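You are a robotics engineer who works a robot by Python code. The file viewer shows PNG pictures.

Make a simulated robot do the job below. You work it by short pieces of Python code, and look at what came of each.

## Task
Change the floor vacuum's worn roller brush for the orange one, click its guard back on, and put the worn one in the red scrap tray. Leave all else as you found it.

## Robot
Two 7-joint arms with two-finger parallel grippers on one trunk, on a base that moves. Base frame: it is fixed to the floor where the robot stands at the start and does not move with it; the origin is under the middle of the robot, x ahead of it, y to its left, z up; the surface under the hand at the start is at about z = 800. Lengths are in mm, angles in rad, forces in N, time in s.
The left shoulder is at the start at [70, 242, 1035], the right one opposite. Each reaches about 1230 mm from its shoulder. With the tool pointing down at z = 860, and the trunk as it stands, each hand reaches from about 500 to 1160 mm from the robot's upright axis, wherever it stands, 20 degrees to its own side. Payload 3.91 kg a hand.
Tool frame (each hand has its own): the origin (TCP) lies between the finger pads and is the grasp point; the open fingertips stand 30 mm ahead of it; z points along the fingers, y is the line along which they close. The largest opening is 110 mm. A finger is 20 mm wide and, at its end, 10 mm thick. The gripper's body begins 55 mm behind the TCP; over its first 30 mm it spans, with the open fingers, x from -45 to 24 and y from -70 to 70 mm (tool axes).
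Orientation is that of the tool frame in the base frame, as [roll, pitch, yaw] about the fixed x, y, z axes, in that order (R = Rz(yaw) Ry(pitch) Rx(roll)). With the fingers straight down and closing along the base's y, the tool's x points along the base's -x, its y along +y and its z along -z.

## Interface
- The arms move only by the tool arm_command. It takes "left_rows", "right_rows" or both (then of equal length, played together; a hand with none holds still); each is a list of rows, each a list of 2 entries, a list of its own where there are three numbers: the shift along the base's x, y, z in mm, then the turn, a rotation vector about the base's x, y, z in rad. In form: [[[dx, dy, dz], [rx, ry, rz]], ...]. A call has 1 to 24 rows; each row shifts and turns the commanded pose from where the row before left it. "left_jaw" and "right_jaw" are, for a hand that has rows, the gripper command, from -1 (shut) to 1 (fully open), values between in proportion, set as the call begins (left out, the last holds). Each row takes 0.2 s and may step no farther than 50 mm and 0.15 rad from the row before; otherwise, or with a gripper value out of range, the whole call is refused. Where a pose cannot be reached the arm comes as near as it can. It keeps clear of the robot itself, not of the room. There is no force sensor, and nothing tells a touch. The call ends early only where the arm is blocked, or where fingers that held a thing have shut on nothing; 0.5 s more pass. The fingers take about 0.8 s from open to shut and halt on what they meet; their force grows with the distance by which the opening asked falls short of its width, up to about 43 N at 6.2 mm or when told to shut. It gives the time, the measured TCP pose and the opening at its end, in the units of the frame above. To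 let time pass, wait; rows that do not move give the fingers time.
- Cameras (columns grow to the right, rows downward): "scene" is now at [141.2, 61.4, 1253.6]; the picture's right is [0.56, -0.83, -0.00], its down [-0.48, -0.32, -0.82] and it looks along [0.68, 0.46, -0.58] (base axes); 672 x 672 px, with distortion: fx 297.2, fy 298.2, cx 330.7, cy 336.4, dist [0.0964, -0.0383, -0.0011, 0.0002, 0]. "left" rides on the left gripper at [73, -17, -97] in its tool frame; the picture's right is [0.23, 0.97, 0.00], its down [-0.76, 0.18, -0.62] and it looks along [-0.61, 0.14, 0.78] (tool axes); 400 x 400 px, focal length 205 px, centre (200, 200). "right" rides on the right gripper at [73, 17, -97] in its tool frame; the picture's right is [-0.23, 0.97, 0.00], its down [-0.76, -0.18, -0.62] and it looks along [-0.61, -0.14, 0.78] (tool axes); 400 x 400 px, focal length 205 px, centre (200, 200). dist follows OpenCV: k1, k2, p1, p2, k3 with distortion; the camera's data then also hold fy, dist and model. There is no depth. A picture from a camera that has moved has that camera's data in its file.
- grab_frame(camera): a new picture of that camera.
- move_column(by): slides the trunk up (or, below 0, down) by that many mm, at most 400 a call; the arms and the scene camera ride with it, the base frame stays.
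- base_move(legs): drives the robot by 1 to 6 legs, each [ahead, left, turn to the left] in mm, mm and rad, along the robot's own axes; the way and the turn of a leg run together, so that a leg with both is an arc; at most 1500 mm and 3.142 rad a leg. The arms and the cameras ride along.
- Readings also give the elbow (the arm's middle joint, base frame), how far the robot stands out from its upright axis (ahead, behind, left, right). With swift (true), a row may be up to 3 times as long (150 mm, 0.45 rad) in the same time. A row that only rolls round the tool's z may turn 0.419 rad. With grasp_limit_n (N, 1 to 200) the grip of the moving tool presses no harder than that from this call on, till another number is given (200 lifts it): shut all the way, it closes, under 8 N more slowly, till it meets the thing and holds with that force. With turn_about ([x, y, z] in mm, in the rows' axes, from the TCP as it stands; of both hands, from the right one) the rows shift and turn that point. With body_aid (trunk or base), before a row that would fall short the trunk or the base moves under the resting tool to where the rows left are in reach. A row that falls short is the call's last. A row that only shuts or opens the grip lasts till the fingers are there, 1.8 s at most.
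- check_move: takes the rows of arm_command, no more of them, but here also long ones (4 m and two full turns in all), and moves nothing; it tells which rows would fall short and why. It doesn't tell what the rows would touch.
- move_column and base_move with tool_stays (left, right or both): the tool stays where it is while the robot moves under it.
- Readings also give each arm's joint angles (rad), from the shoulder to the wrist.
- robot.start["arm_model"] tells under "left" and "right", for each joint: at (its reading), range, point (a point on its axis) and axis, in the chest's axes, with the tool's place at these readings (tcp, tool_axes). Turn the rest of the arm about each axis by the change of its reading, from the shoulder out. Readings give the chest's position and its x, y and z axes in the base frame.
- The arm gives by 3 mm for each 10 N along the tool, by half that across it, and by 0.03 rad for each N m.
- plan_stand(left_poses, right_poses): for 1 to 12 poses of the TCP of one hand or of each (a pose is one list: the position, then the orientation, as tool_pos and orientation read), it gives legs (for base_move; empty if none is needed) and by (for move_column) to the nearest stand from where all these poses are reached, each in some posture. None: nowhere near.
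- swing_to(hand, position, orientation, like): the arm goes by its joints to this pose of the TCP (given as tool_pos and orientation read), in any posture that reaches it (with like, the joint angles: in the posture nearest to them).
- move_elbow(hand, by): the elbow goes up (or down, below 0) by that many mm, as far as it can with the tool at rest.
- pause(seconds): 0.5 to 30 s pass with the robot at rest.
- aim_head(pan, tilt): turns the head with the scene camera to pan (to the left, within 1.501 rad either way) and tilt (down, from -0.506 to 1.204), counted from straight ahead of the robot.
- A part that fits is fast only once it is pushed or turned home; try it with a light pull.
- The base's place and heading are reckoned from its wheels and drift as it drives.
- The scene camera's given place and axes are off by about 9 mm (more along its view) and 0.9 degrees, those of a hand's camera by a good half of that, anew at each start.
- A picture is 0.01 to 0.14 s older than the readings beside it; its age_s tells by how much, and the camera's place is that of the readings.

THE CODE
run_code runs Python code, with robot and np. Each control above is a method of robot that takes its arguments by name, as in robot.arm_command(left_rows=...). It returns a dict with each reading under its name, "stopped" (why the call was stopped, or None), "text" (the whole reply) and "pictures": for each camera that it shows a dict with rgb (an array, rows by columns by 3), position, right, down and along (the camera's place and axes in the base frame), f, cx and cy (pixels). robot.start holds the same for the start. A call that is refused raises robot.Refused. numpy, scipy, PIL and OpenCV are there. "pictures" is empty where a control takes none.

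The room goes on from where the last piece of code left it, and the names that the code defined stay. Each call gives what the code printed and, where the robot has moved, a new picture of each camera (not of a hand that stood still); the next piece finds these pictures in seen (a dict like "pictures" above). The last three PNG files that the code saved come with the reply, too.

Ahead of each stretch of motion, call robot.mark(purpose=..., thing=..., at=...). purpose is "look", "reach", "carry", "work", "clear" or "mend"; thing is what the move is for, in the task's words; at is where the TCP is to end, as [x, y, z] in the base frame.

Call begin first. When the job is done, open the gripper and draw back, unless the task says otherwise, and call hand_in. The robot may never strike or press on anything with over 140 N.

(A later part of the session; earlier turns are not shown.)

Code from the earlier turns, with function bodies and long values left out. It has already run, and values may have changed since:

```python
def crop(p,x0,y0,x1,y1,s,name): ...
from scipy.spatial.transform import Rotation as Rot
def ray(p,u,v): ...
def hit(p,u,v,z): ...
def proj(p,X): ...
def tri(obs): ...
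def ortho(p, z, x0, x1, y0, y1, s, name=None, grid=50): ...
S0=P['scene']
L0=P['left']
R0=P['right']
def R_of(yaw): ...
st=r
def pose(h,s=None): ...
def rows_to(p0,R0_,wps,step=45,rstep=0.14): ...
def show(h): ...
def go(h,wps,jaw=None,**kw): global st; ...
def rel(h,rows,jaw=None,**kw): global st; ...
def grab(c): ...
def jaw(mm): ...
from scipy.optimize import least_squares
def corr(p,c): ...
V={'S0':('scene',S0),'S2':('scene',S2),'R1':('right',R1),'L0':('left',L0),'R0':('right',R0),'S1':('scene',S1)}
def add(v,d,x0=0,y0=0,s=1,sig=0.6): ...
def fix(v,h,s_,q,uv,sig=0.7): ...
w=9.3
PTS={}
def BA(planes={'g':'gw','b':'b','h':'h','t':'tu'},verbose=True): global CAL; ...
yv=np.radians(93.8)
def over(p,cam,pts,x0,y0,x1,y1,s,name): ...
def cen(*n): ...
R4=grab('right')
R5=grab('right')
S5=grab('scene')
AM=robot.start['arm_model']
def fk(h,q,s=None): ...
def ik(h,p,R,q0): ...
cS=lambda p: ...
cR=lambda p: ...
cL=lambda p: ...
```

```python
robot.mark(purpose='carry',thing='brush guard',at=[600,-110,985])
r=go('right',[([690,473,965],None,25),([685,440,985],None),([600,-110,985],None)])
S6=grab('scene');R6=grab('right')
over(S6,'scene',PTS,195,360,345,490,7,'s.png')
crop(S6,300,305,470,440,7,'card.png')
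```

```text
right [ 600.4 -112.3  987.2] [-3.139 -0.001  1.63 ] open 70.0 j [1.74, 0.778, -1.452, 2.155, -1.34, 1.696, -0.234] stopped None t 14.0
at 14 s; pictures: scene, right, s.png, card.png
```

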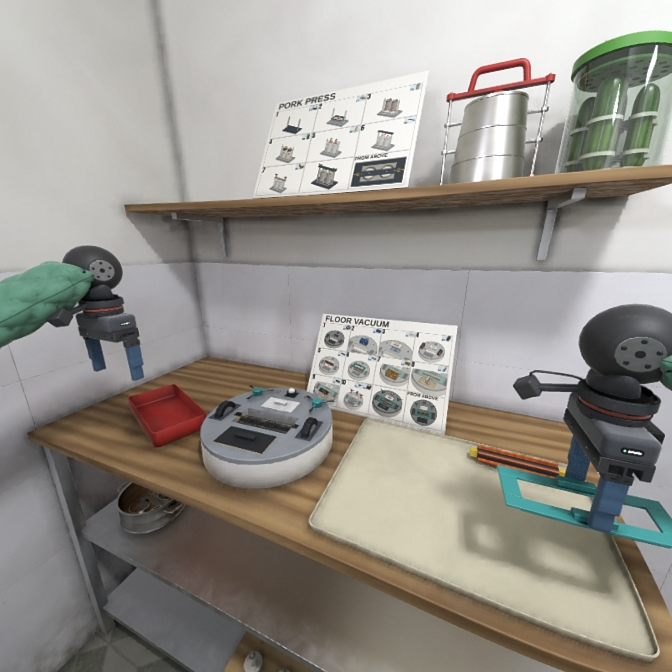

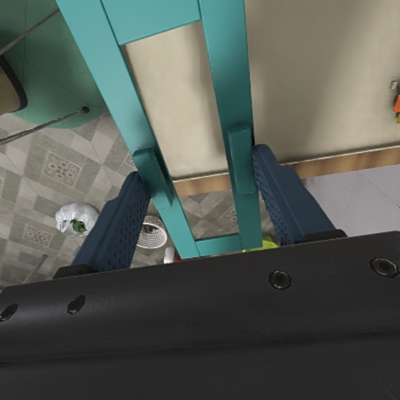

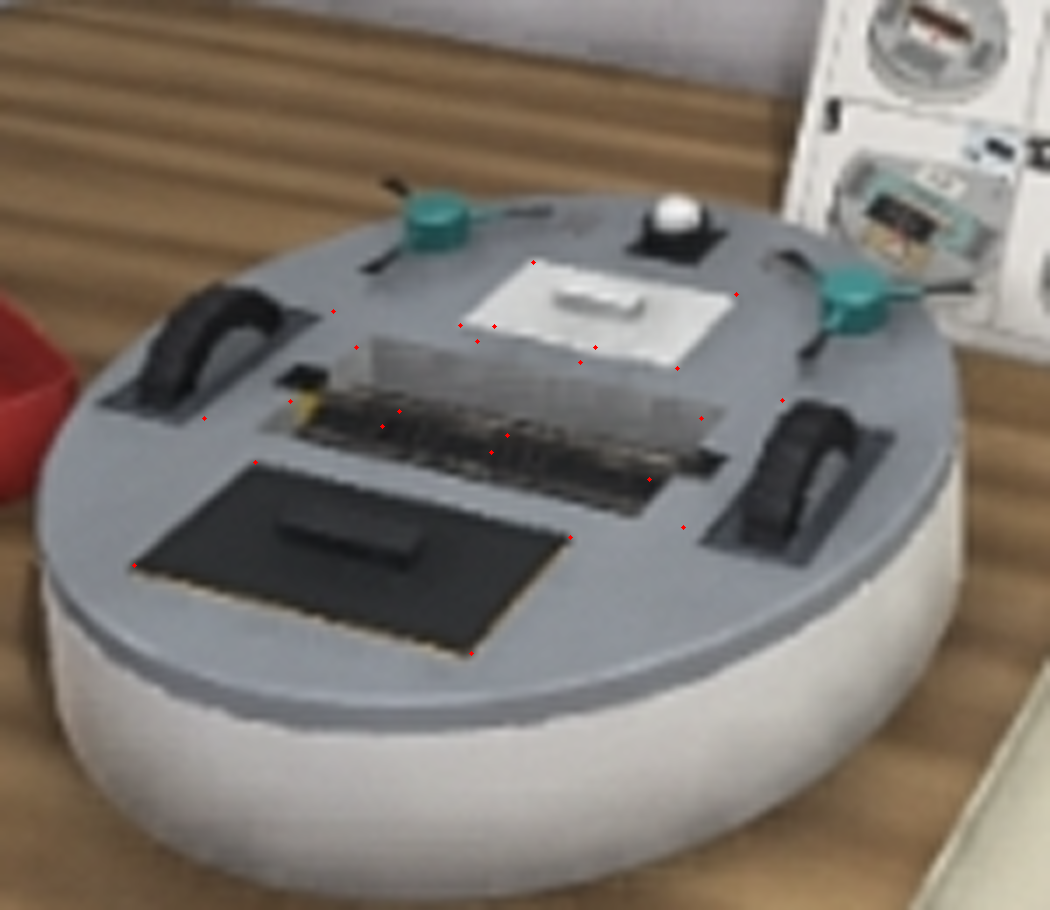

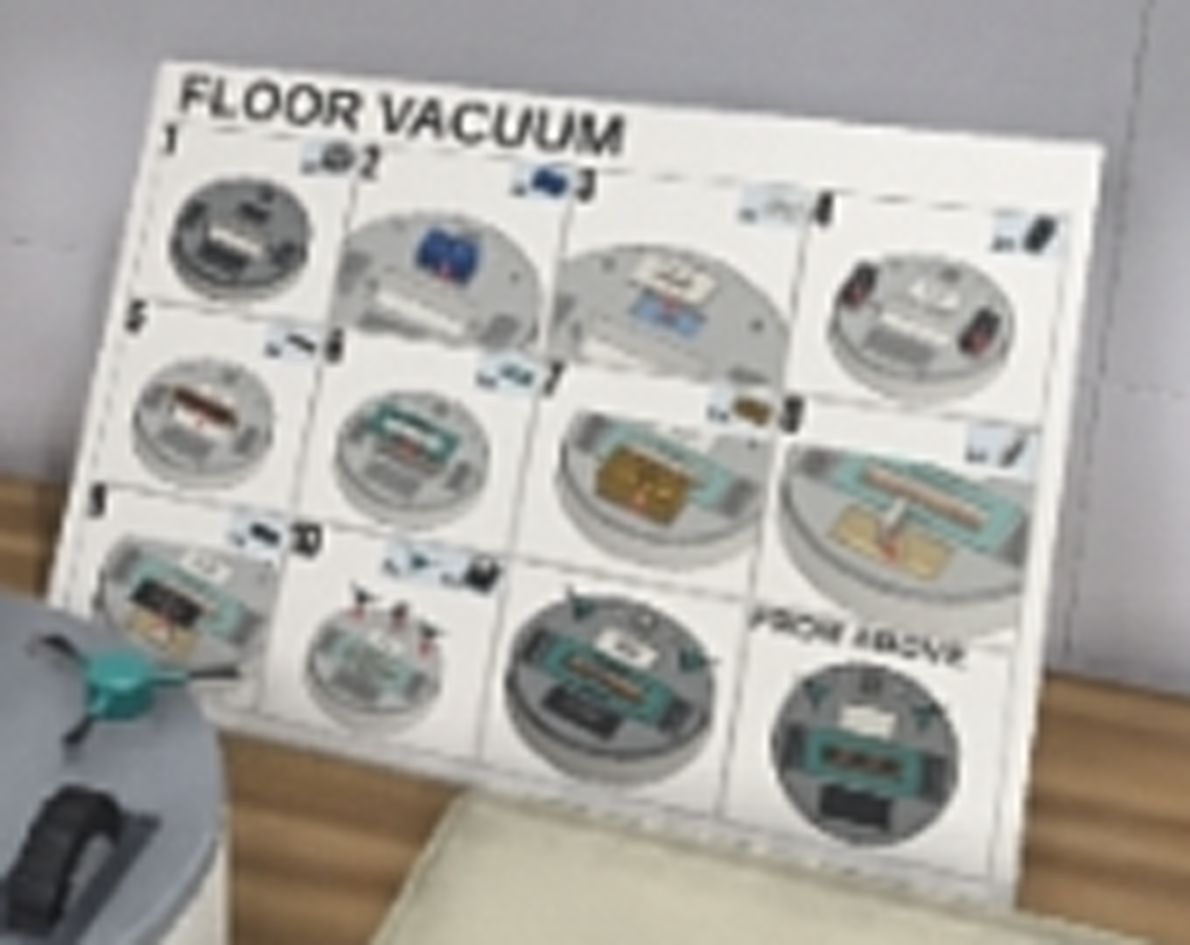

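```python
qt,e=ik('left',np.array([690,474,1000]),R_of(yv),np.array([1.5,1.2,-1.2,1.88,1.62,-1.88,-0.83]));print(qt,e)
q0=np.array(st['left_joint angles'])
for t in np.linspace(0,1,7):
    a,b,c=fk('left',q0+(qt-q0)*t);print(a.round(),c[3].round())
robot.mark(purpose='reach',thing='worn roller brush',at=[690,474,1000])
r=robot.swing_to(hand='left',position=[690,474,1000],orientation=[np.pi,0,float(yv)],like=qt.tolist());st={**st,**r};show('left')
L1=grab('left')
over(L1,'left',{k:v for k,v in PTS.items() if k[0] in 'bh'},0,0,400,300,3,'l.png')
ortho(cL(L1),873,620,760,360,590,5,'o.png')
```

```text
[ 1.504  1.212 -1.191  1.862  1.643 -1.881 -0.847] 0.0005144822227513677
[ 522.  721. 1055.] [  77.  782. 1023.]
[ 531.  714. 1017.] [ 81. 781. 991.]
[556. 686. 982.] [106. 776. 961.]
[593. 639. 961.] [148. 769. 944.]
[634. 580. 958.] [201. 759. 948.]
[668. 520. 973.] [253. 747. 979.]
[ 690.  474. 1000.] [ 292.  735. 1035.]
left [ 690.   473.1 1000.2] [-3.141  0.006  1.64 ] open 109.9 j [1.545, 1.225, -1.223, 1.885, 1.663, -1.871, -0.829] stopped None t 23.6
at 24 s; pictures: scene, left, l.png, o.png
```

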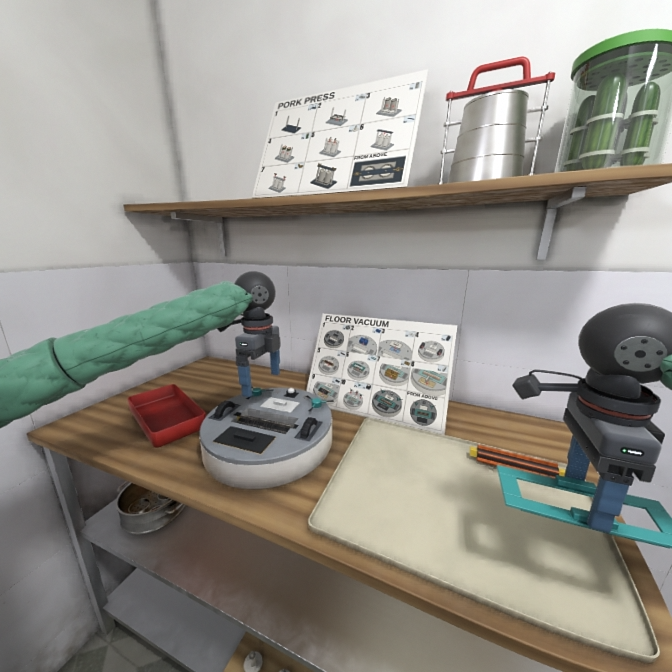

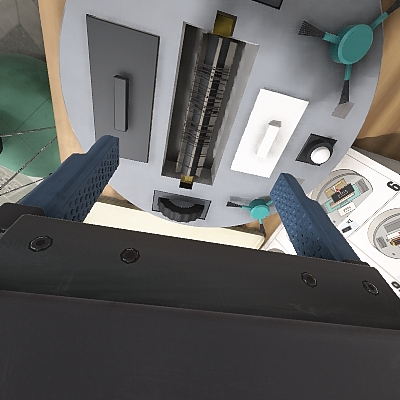

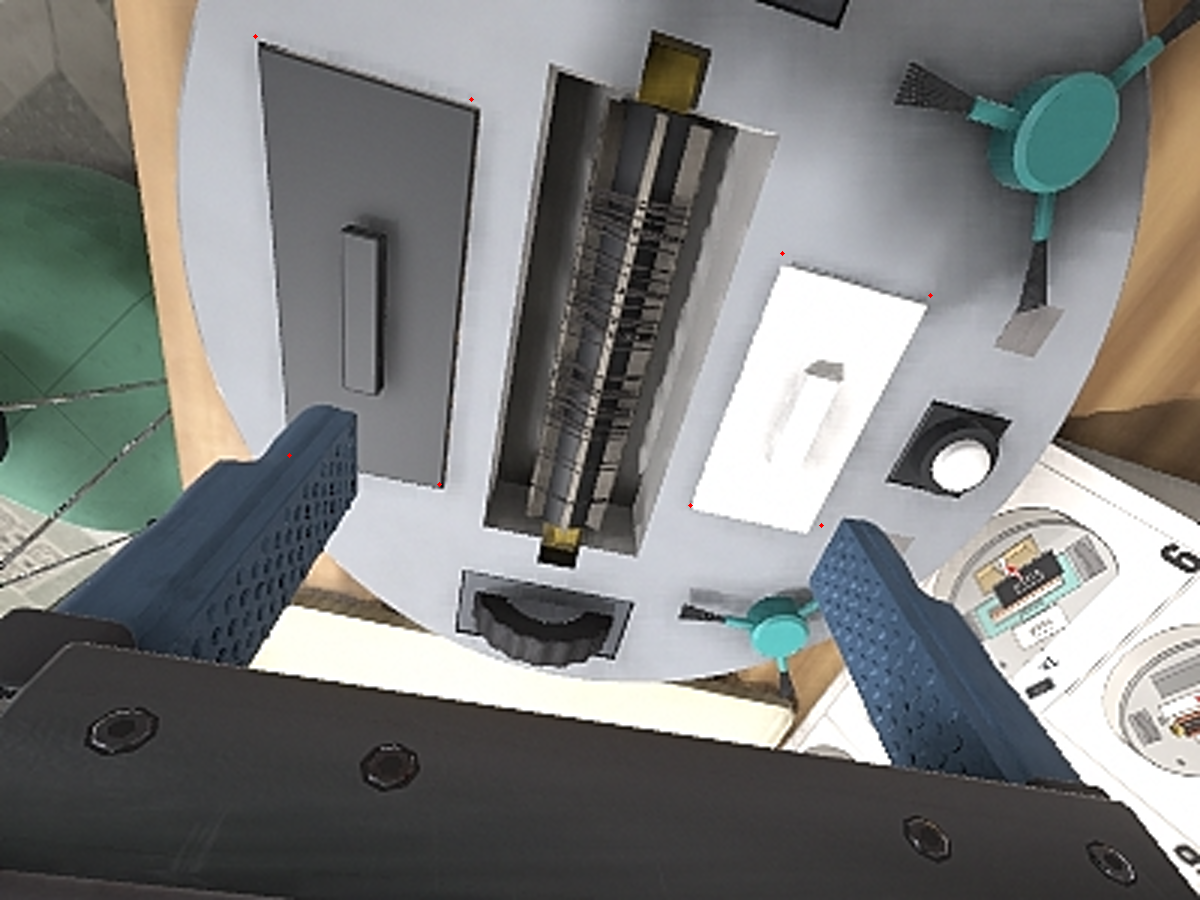

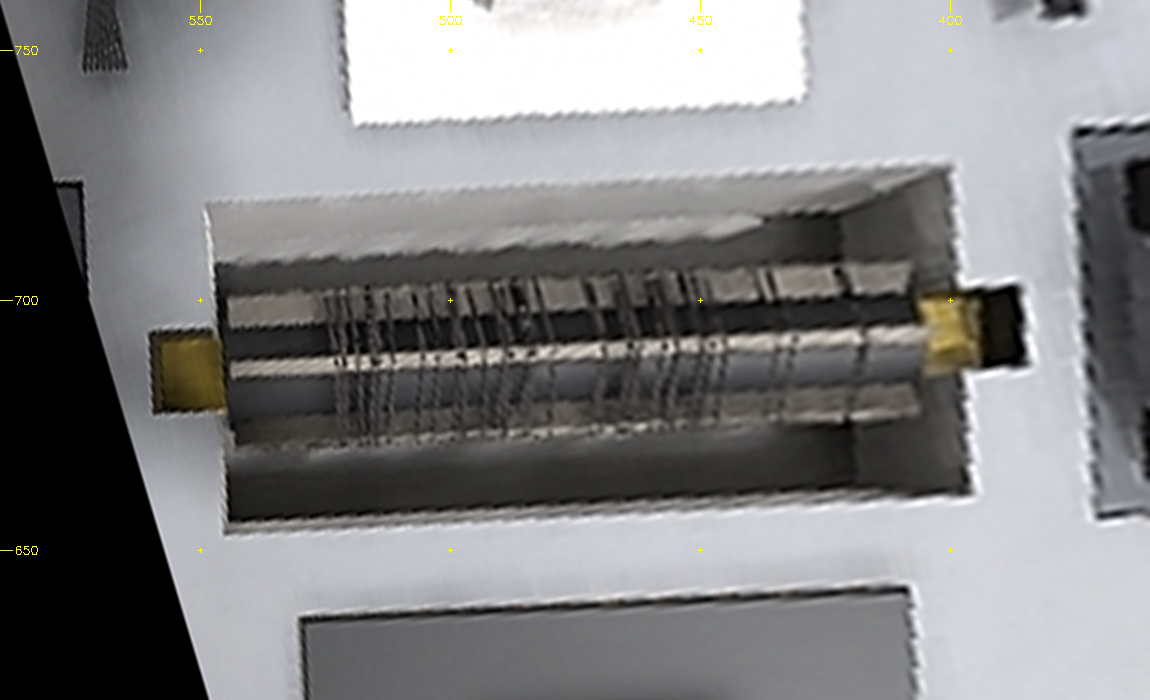

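```python
stL1=dict(st)
crop(L1,165,0,275,70,10,'a.png');crop(L1,145,140,245,200,10,'b.png')
crop(S6,540,440,660,545,9,'c.png')
```

```text
at 24 s; pictures: a.png, b.png, c.png
```

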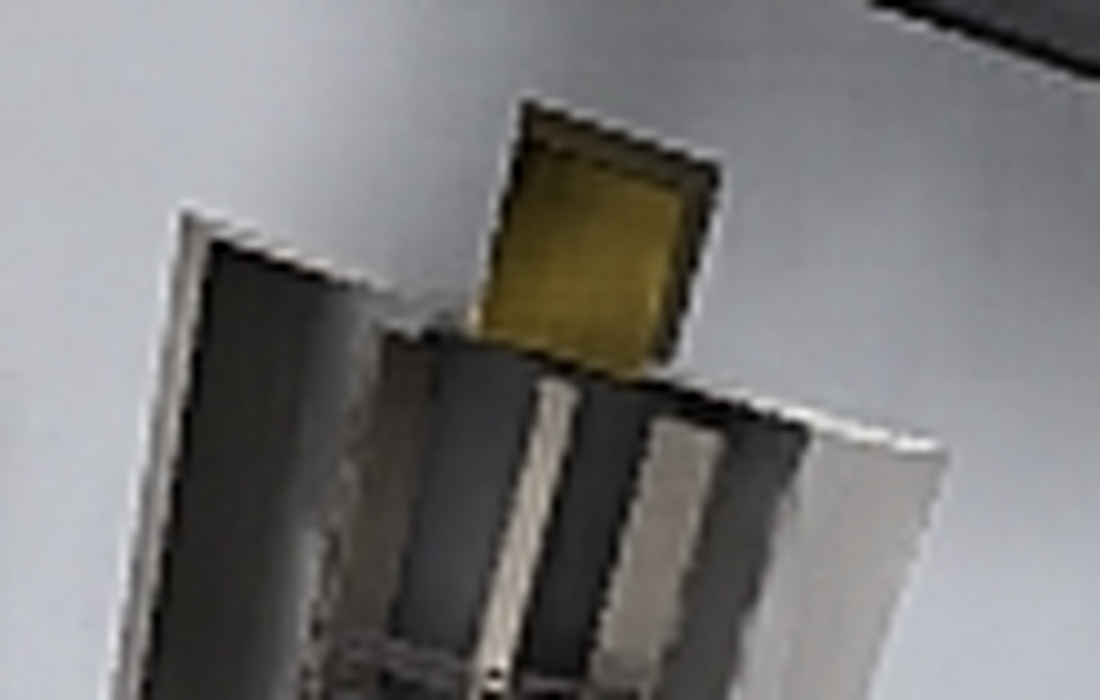

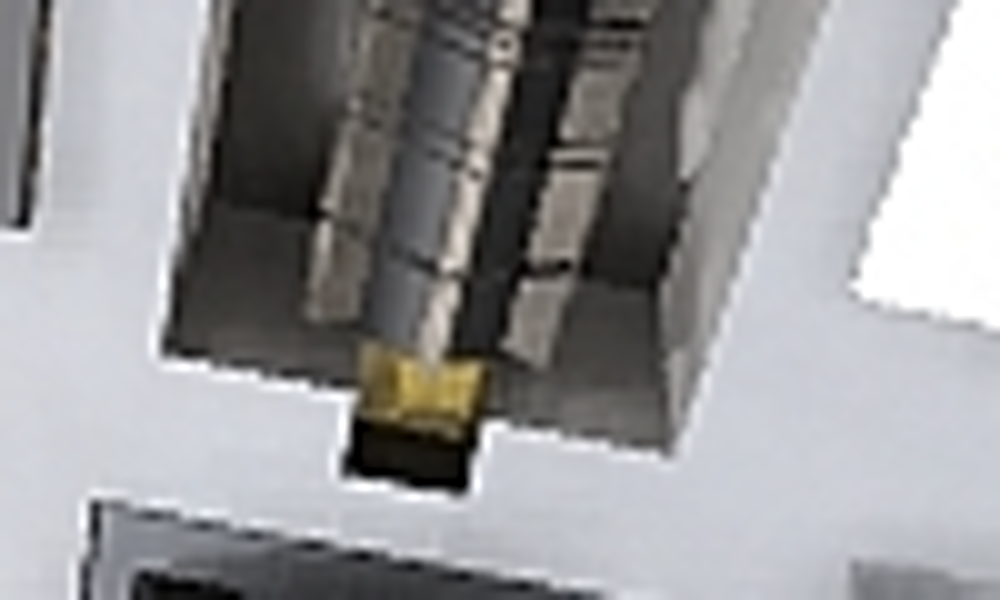

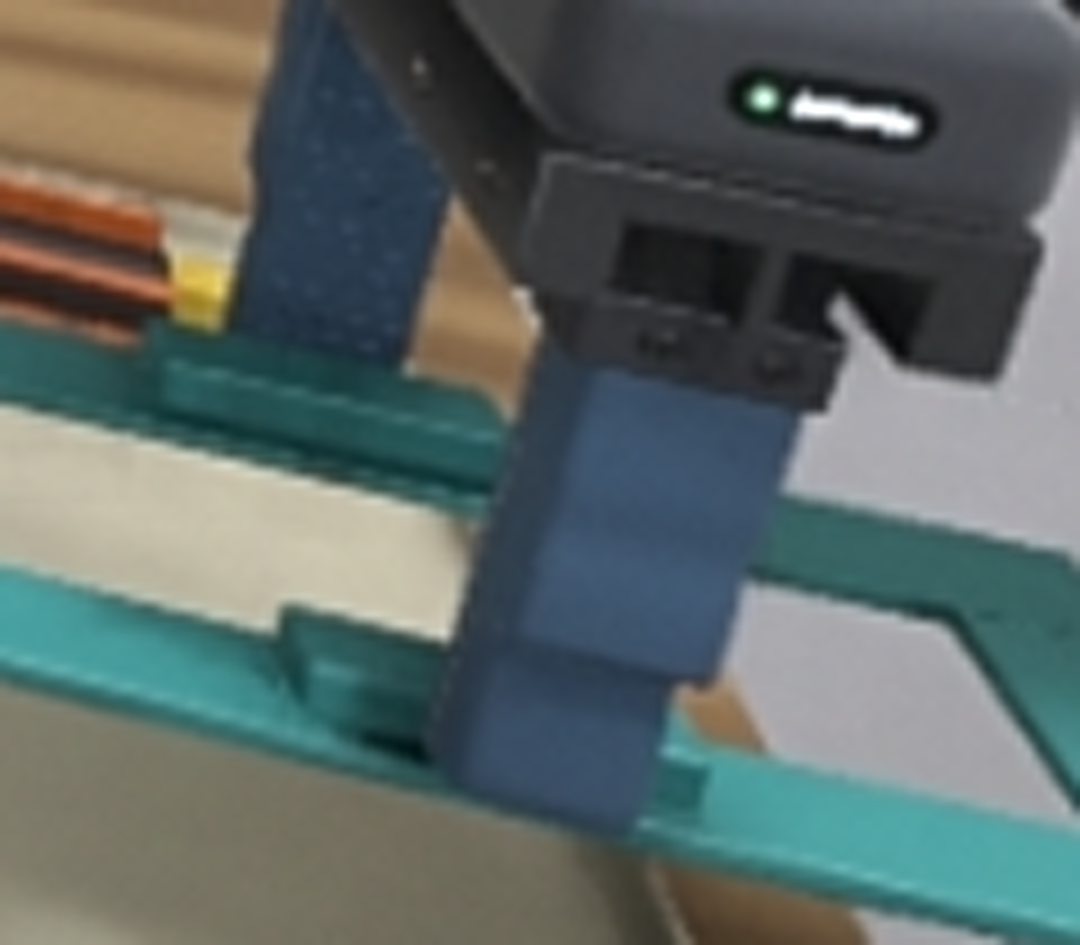

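```python
robot.mark(purpose='reach',thing='worn roller brush',at=[690,474,880])
r=rel('left',[[0,0,-25],[0,0,-25],[0,0,-18],[0,0,-10]],jaw=jaw(42))
L2=grab('left');stL2=dict(st)
over(L2,'left',{k:v for k,v in PTS.items() if k[0] in 'bh'},0,0,400,300,3,'l.png')
crop(L2,160,0,300,100,8,'a.png');crop(L2,120,130,260,250,8,'b.png')
```

```text
left [690.1 474.9 922.2] [ 3.14  -0.003  1.641] open 41.7 j [1.44, 1.251, -1.25, 1.922, 1.59, -1.763, -0.836] stopped None t 24.9
at 25 s; pictures: scene, left, l.png, a.png, b.png
```

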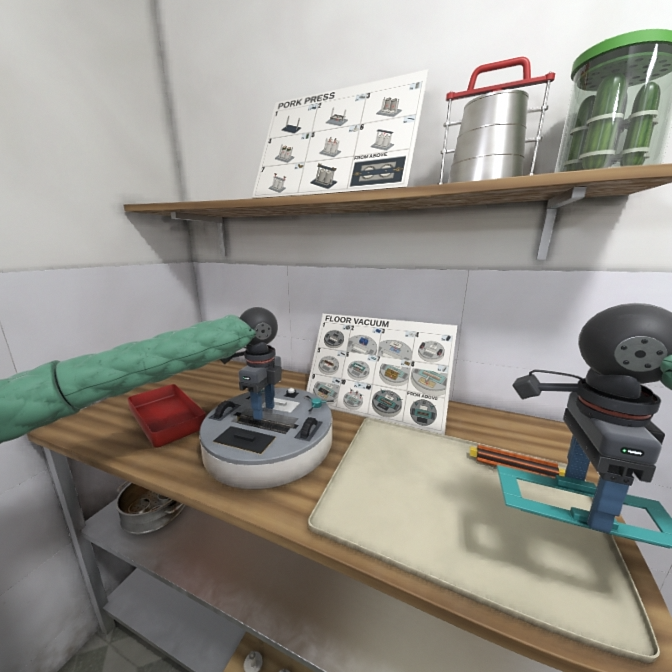

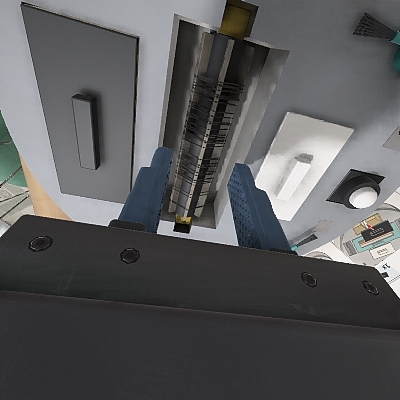

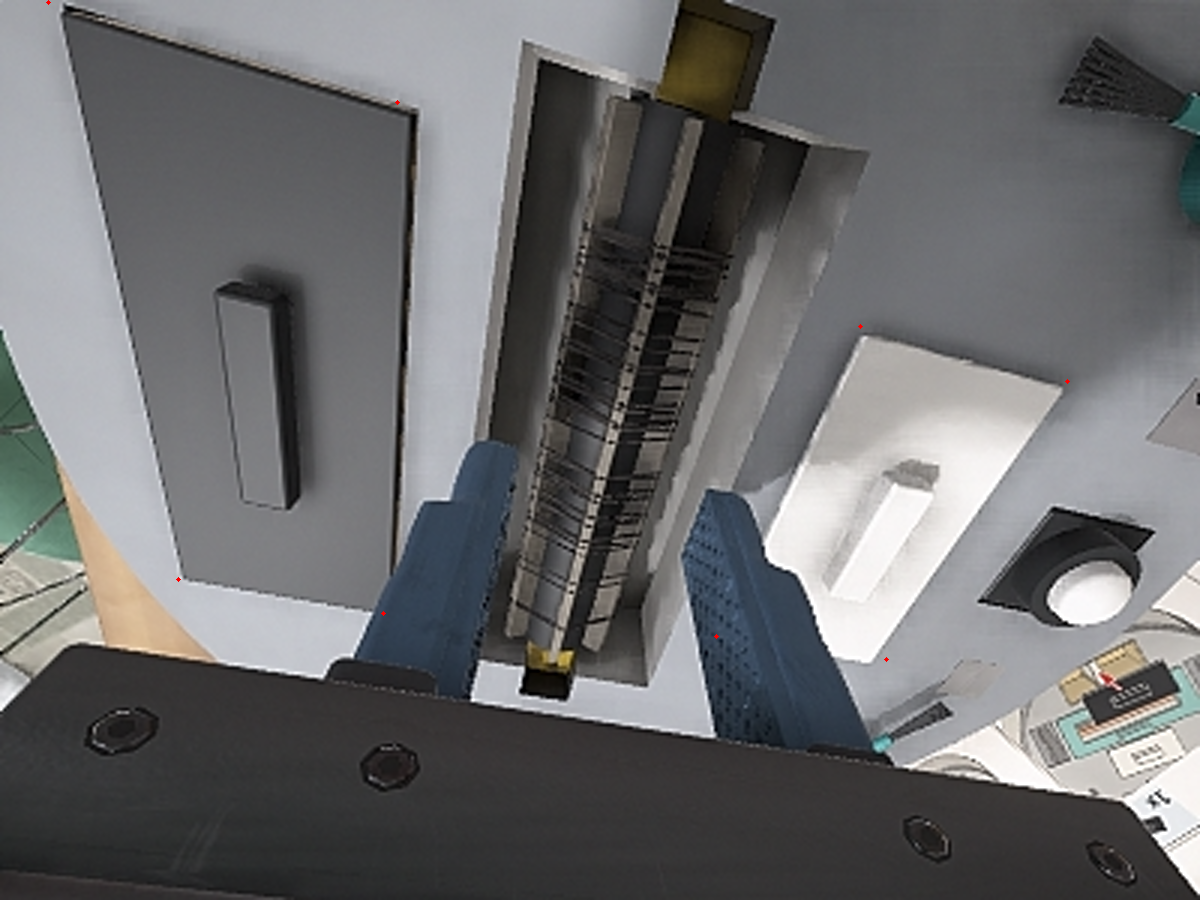

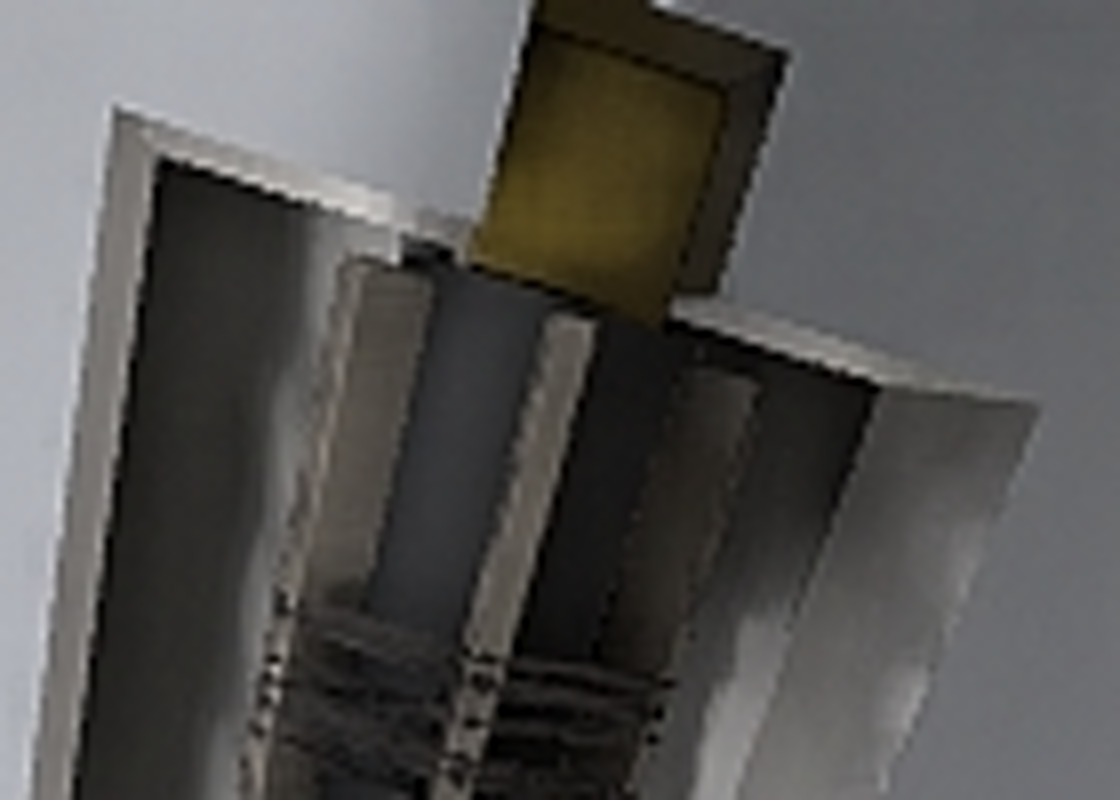

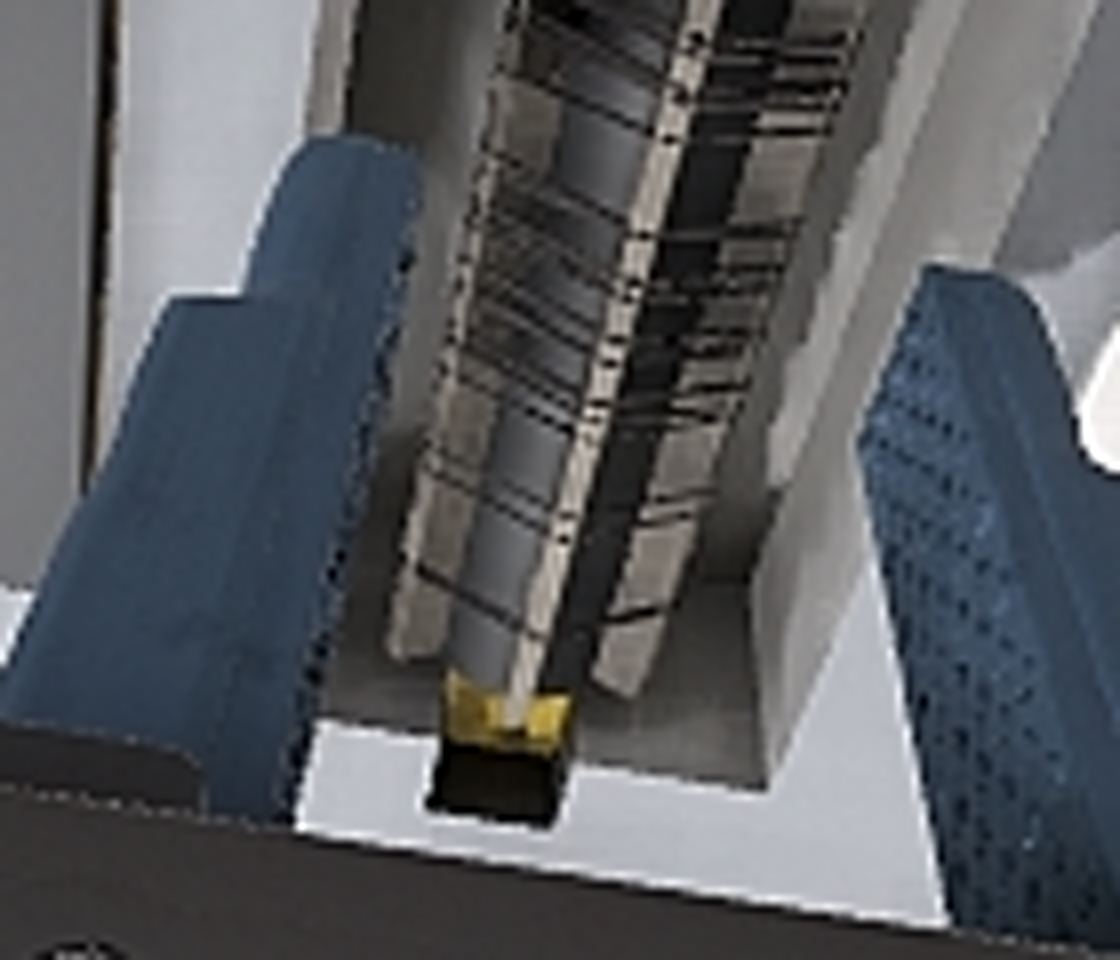

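```python
V['L1']=('left',L1);V['L2']=('left',L2)
add('L1',dict(bNL=(258,42),bFL=(476,107),bFR=(441,487),hNL=(782,264),hFL=(928,303),hNR=(692,508),hFR=(808,533)),0,0,3,0.8)
add('L2',dict(bNL=(63,10),bFL=(411,113),bNR=(182,578),hNL=(863,335),hFL=(1063,387)),0,0,3,0.8)
add('L1',dict(pNL=(182,208),pFL=(950,443),psNL=(523,98),psFL=(725,163),piFL=(676,366),fL=(560,382),yFL=(680,193),fFL=(725,435)),165,0,10)
add('L1',dict(pNR=(158,355),pFR=(673,459),psNR=(339,476),psFR=(468,497),piNR=(352,392),piFR=(486,418),fR=(432,365),fNR=(305,318),fFR=(542,370),oFR=(660,290)),145,140,10)
add('L2',dict(pNL=(114,104),pFL=(1043,404),psFL=(792,52),piFL=(718,297),fL=(572,318),yFL=(727,96),fFL=(762,382)),160,0,8)
add('L2',dict(pFR=(768,793),psNR=(424,810),psFR=(554,831),piNR=(436,738),piFR=(574,761),fR=(514,728),fNR=(386,655),fFR=(638,698),oFR=(752,575)),120,130,8)
for q,uv in [((w,20.85,30),(120+924/8,130+265/8)),((-w,20.85,30),(120+858/8,130+440/8)),((w,-20.85,30),(120+420/8,130+155/8))]: fix('L2','left',stL2,q,uv)
PL={'g':'gw','b':'b','h':'h','t':'tu','p':'p'}
BA(PL)
print(cen('pNL','pFL','pNR','pFR'),cen('psNL','psFL','psNR','psFR'),cen('fL','fR'))
d=cen('psNL','psFL')-cen('psNR','psFR');print(np.linalg.norm(d),np.degrees(np.arctan2(d[1],d[0])))
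# finger profile in tool frame (plane x=+10)
p,R=pose('left',stL2)
def tool_hit(pic,cam,p,R,u,v,axis,val):
    o,d=ray(corr(pic,CAL[cam]),u,v);o=R.inv().apply(o-p);d=R.inv().apply(d);return o+d*(val-o[axis])/d[axis]
for a in[(310,140),(275,180),(243,296),(168,298),(85,500),(0,670)]:print(tool_hit(L2,'left',p,R,120+a[0]/8,130+a[1]/8,0,9))
```

```text
rms 0.6002452614069538
scene [-8.369 -4.599 10.655 -0.014 -0.002  0.003] [3.208 2.541 1.242 0.004 0.004 0.002]
right [ 0.818 -3.637  9.461 -0.008  0.001  0.005] [0.512 0.412 0.482 0.002 0.003 0.002]
left [-1.06   2.83   5.126  0.011  0.003 -0.001] [0.498 0.425 0.558 0.002 0.002 0.002]
bFL [634.6 531.5 872.7] [0.4 0.3 0.6]
bFR [641.8 409.3 872.7] [0.5 0.7 0.6]
bNL [577.1 527.8 872.5] [0.5 0.3 0.6]
bNR [584.7 405.8 872.6] [0.7 0.9 0.6]
fFL [701.8 547.  861.1] [1.8 0.6 8.8]
fFR [711.9 398.8 855.7] [1.3 3.3 4.3]
fL [685.7 546.  868. ] [ 1.5  0.6 13.7]
fNR [678.6 397.7 857. ] [0.6 3.4 4.3]
fR [694.5 406.1 874.1] [0.8 2.9 3.6]
gFL [720.9 570.9 875.3] [2.5 2.4 0.7]
gFR [734.5 382.7 875.4] [0.5 0.9 0.7]
gNL [646.1 563.9 875.2] [0.5 0.4 0.7]
gNR [658.1 377.2 875.3] [0.6 0.9 0.7]
hFL [785.8 525.6 874. ] [0.7 0.4 1. ]
hFR [792.5 434.8 874.1] [1.1 1.  1. ]
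hNL [734.5 522.3 874.1] [0.4 0.4 1. ]
hNR [740.7 430.7 874. ] [0.5 0.8 1. ]
oFR [731.4 395.6 818.4] [2.  4.1 6.4]
pFL [720.6 551.8 867.6] [0.7 0.4 1.7]
pFR [729.9 398.  867.6] [0.9 1.6 1.7]
pNL [651.8 547.4 867.6] [0.5 0.4 1.7]
pNR [661.2 393.1 867.6] [0.8 1.5 1.7]
piFL [695.1 550.1 867.6] [0.5 0.4 1.7]
piFR [704.3 396.5 867.6] [0.7 1.5 1.7]
piNR [686.6 395.3 867.6] [0.6 1.5 1.7]
psFL [694.2 563.3 867.6] [0.6 0.4 1.7]
psFR [705.4 383.4 867.6] [0.7 1.6 1.7]
psNL [676.5 561.8 867.6] [0.6 0.5 1.7]
psNR [688.1 382.  867.6] [0.6 1.7 1.7]
tFL [664.7 494.1 884.4] [0.4 0.5 0.8]
tFR [667.1 451.2 884.4] [0.5 0.7 0.8]
tNL [654.8 493.4 884.4] [0.5 0.4 0.8]
tNR [656.8 450.5 884.4] [0.5 0.7 0.8]
uFL [723.3 497.8 884.4] [0.4 0.5 0.8]
uFR [725.9 454.9 884.4] [0.4 0.7 0.8]
uNL [712.3 497.3 884.4] [0.4 0.5 0.8]
uNR [715.1 454.4 884.4] [0.4 0.7 0.8]
wFL [704.3 546.  875.3] [0.4 0.4 0.7]
wFR [713.6 403.8 875.3] [0.5 0.8 0.7]
wNL [666.3 543.7 875.3] [0.4 0.3 0.7]
wNR [675.7 401.  875.3] [0.5 0.8 0.7]
yFL [691.1 560.2 867.5] [1.2 1.1 7.8]
big S2 tNR [-2.17   0.365]
big L0 [ 522.033  670.712 1016.767] [3.287 2.541]
big L0 [ 540.633  670.723 1016.767] [ 3.03 -0.45]
big L0 [ 521.967  780.712 1016.833] [-0.152  1.841]
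big L2 [668.69  482.808 892.195] [ 1.856 -0.741]
[690.865 472.577 867.638] [691.043 472.642 867.637] [690.1   476.026 871.082]
180.20881806368982 93.62595843069296
[  9.    -30.154  27.921]
[  9.    -31.523  19.951]
[  9.    -30.637   2.521]
[  9.    -35.083   0.411]
[  9.    -34.598 -21.885]
[  9.    -34.952 -35.829]
at 25 s; pictures: none, as the robot has not moved
```

```python
V['S6']=('scene',S6)
add('S6',dict(pNL=(259,431),pFL=(369,335),pFR=(728,411),pNR=(636,518),psNL=(274,381),psFL=(297,362),psFR=(730,458),psNR=(710,480),bNL=(131,568),bFL=(254,462),bFR=(573,537),bNR=(471,656),hFL=(533,260),hFR=(737,294),hNL=(459,327),hNR=(676,368)),195,360,7)
BA(PL,False)
for k in sorted(PTS):
    if k[0] in 'pf':print(k,PTS[k])
print(cen('pNL','pFL','pNR','pFR'),cen('psNL','psFL','psNR','psFR'))
for a in[(535,28),(727,96),(667,325),(468,268)]:print(hit(cL(L2),160+a[0]/8,a[1]/8,857))
for z in(866,868,870):print(z,hit(cL(L2),120+514/8,130+728/8,z),hit(cL(L2),160+572/8,318/8,z),hit(cS(S6),195+520/7,360+427/7,z))
```

```text
rms 0.6117795662163334
scene [-8.685 -4.716 10.558 -0.014 -0.001  0.003] [2.886 2.346 1.163 0.003 0.004 0.001]
right [ 0.82  -3.641  9.4   -0.008  0.001  0.005] [0.509 0.412 0.48  0.002 0.003 0.002]
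left [-1.068  2.903  5.055  0.011  0.003 -0.001] [0.48  0.415 0.542 0.002 0.002 0.002]
big S2 tNR [-2.258  0.357]
big S0 wNL [-1.826 -0.034]
big L0 [ 522.033  670.712 1016.767] [3.399 2.545]
big L0 [ 540.633  670.723 1016.767] [ 3.123 -0.463]
big L0 [ 521.967  780.712 1016.833] [-0.192  1.868]
big L2 [668.69  482.808 892.195] [ 1.913 -0.731]
fFL [701.768 547.076 861.345]
fFR [711.834 398.921 855.89 ]
fL [685.639 546.047 868.293]
fNR [678.562 397.855 857.204]
fR [694.455 406.192 874.273]
pFL [719.502 551.681 870.812]
pFR [728.631 400.849 870.789]
pNL [652.08  547.282 870.809]
pNR [661.163 395.69  870.86 ]
piFL [694.591 550.006 870.815]
piFR [703.668 399.112 870.792]
piNR [686.299 397.904 870.79 ]
psFL [693.595 562.916 870.821]
psFR [704.61  386.361 870.776]
psNL [676.462 561.611 870.85 ]
psNR [687.76  384.976 870.819]
[690.344 473.875 870.818] [690.607 473.966 870.816]
[678.184 560.828 857.   ]
[692.741 561.629 857.   ]
[694.088 548.391 857.   ]
[678.264 547.04  857.   ]
866 [696.021 398.438 866.   ] [685.869 546.236 866.   ] [695.747 467.853 866.   ]
868 [695.649 400.314 868.   ] [685.632 546.152 868.   ] [693.225 465.922 868.   ]
870 [695.277 402.19  870.   ] [685.394 546.068 870.   ] [690.702 463.992 870.   ]
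at 25 s; pictures: none, as the robot has not moved
```

```python
robot.mark(purpose='reach',thing='worn roller brush',at=[690.5,474,875])
r=rel('left',[[0.4,-0.6,-14],[0,0,-10],[0,0,-9],[0,0,-8],[0,0,-6]])
L3=grab('left');stL3=dict(st)
PP={k:v for k,v in PTS.items() if k[0] in 'bhp'}
over(L3,'left',PP,0,0,400,300,3,'l.png')
```

```text
left [690.6 474.  873.2] [ 3.14  -0.003  1.641] open 41.7 j [1.407, 1.262, -1.304, 1.934, 1.555, -1.686, -0.838] stopped None t 26.3
at 26 s; pictures: scene, left, l.png
```

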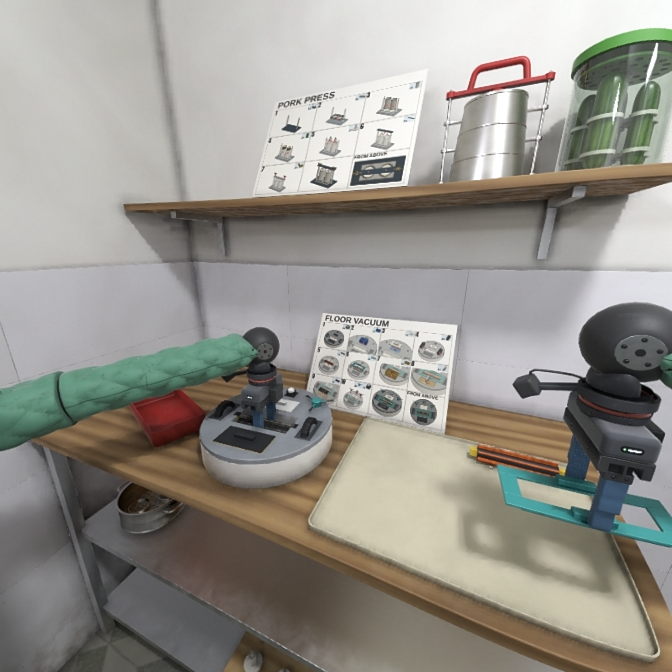

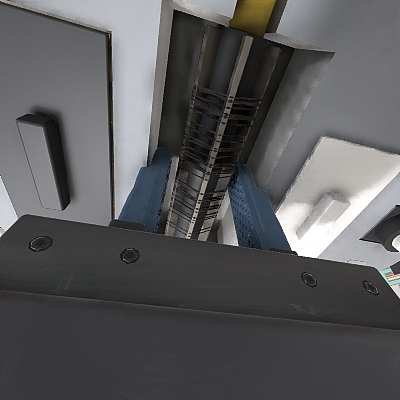

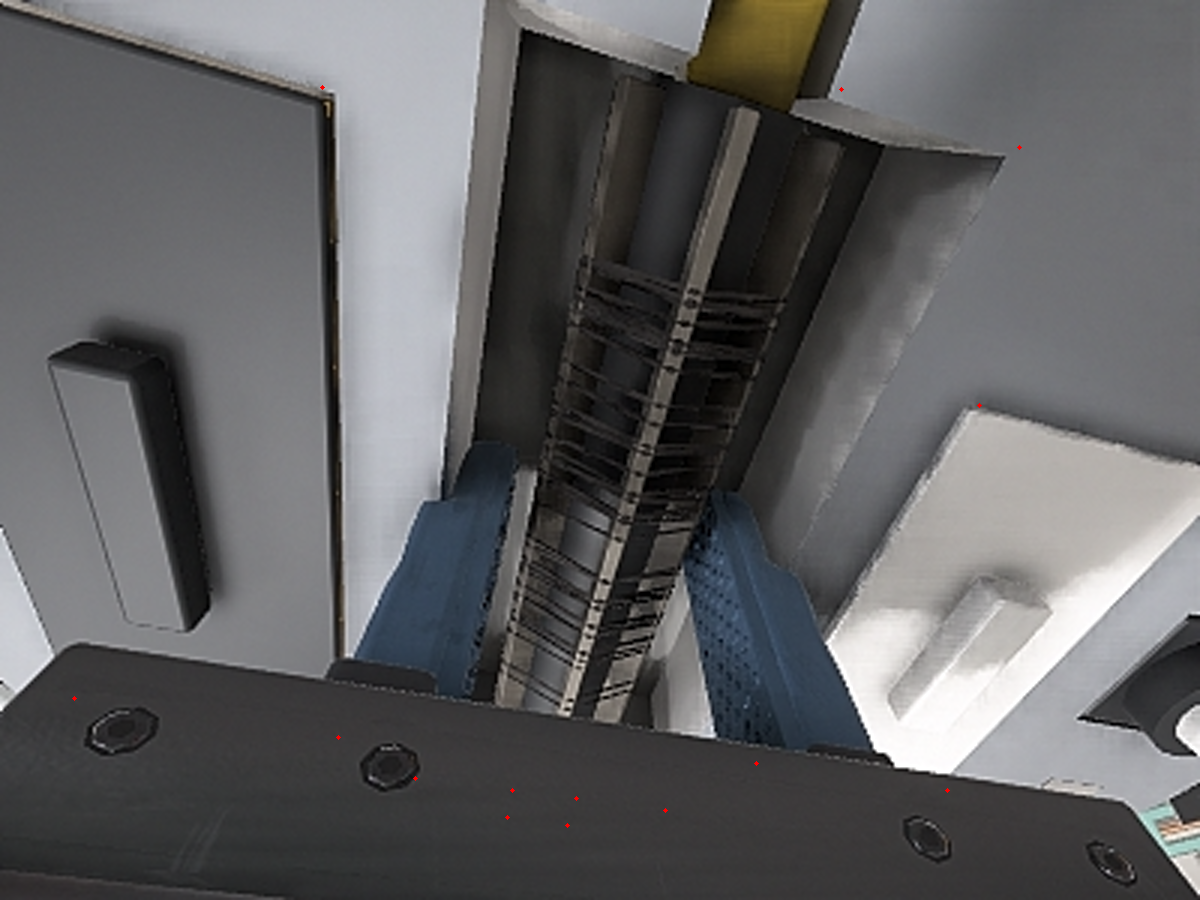

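```python
r=rel('left',[[0,0,0]],jaw=-1)
L4=grab('left');stL4=dict(st)
over(L4,'left',PP,0,0,400,300,3,'l.png')
```

```text
left [690.7 474.1 873.3] [ 3.14  -0.001  1.641] open 36.7 j [1.407, 1.264, -1.304, 1.934, 1.555, -1.686, -0.84] stopped None t 27.4
at 27 s; pictures: scene, left, l.png
```

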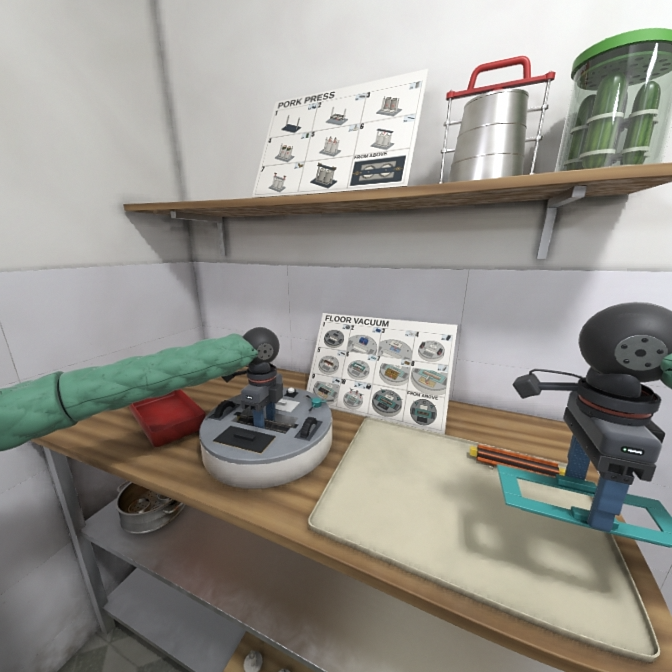

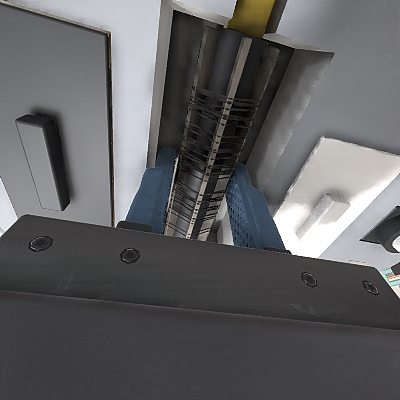

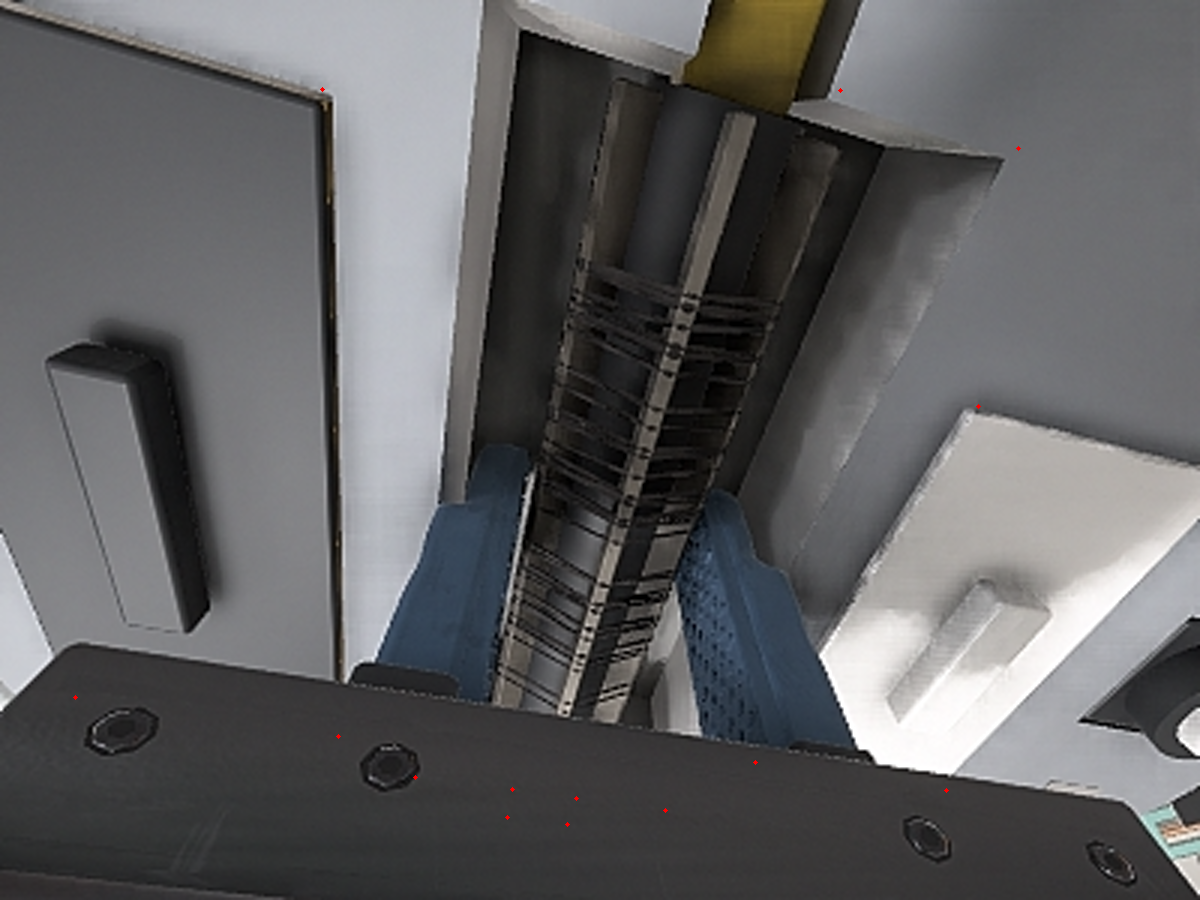

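```python
robot.mark(purpose='work',thing='worn roller brush',at=[690.6,474,905])
r=rel('left',[[0,0,3],[0,0,3],[0,0,4],[0,0,6],[0,0,7],[0,0,8]])
L5=grab('left');stL5=dict(st);S7=grab('scene')
over(L5,'left',PP,0,0,400,300,3,'l.png');over(S7,'scene',PP,195,360,345,490,7,'s.png')
ortho(cL(L0),843,540,820,630,990,2.5,'o.png')
```

```text
left [689.8 472.5 904.1] [-3.139  0.     1.641] open 36.7 j [1.435, 1.255, -1.276, 1.925, 1.583, -1.737, -0.838] stopped None t 29.0
at 29 s; pictures: scene, left, l.png, s.png, o.png
```

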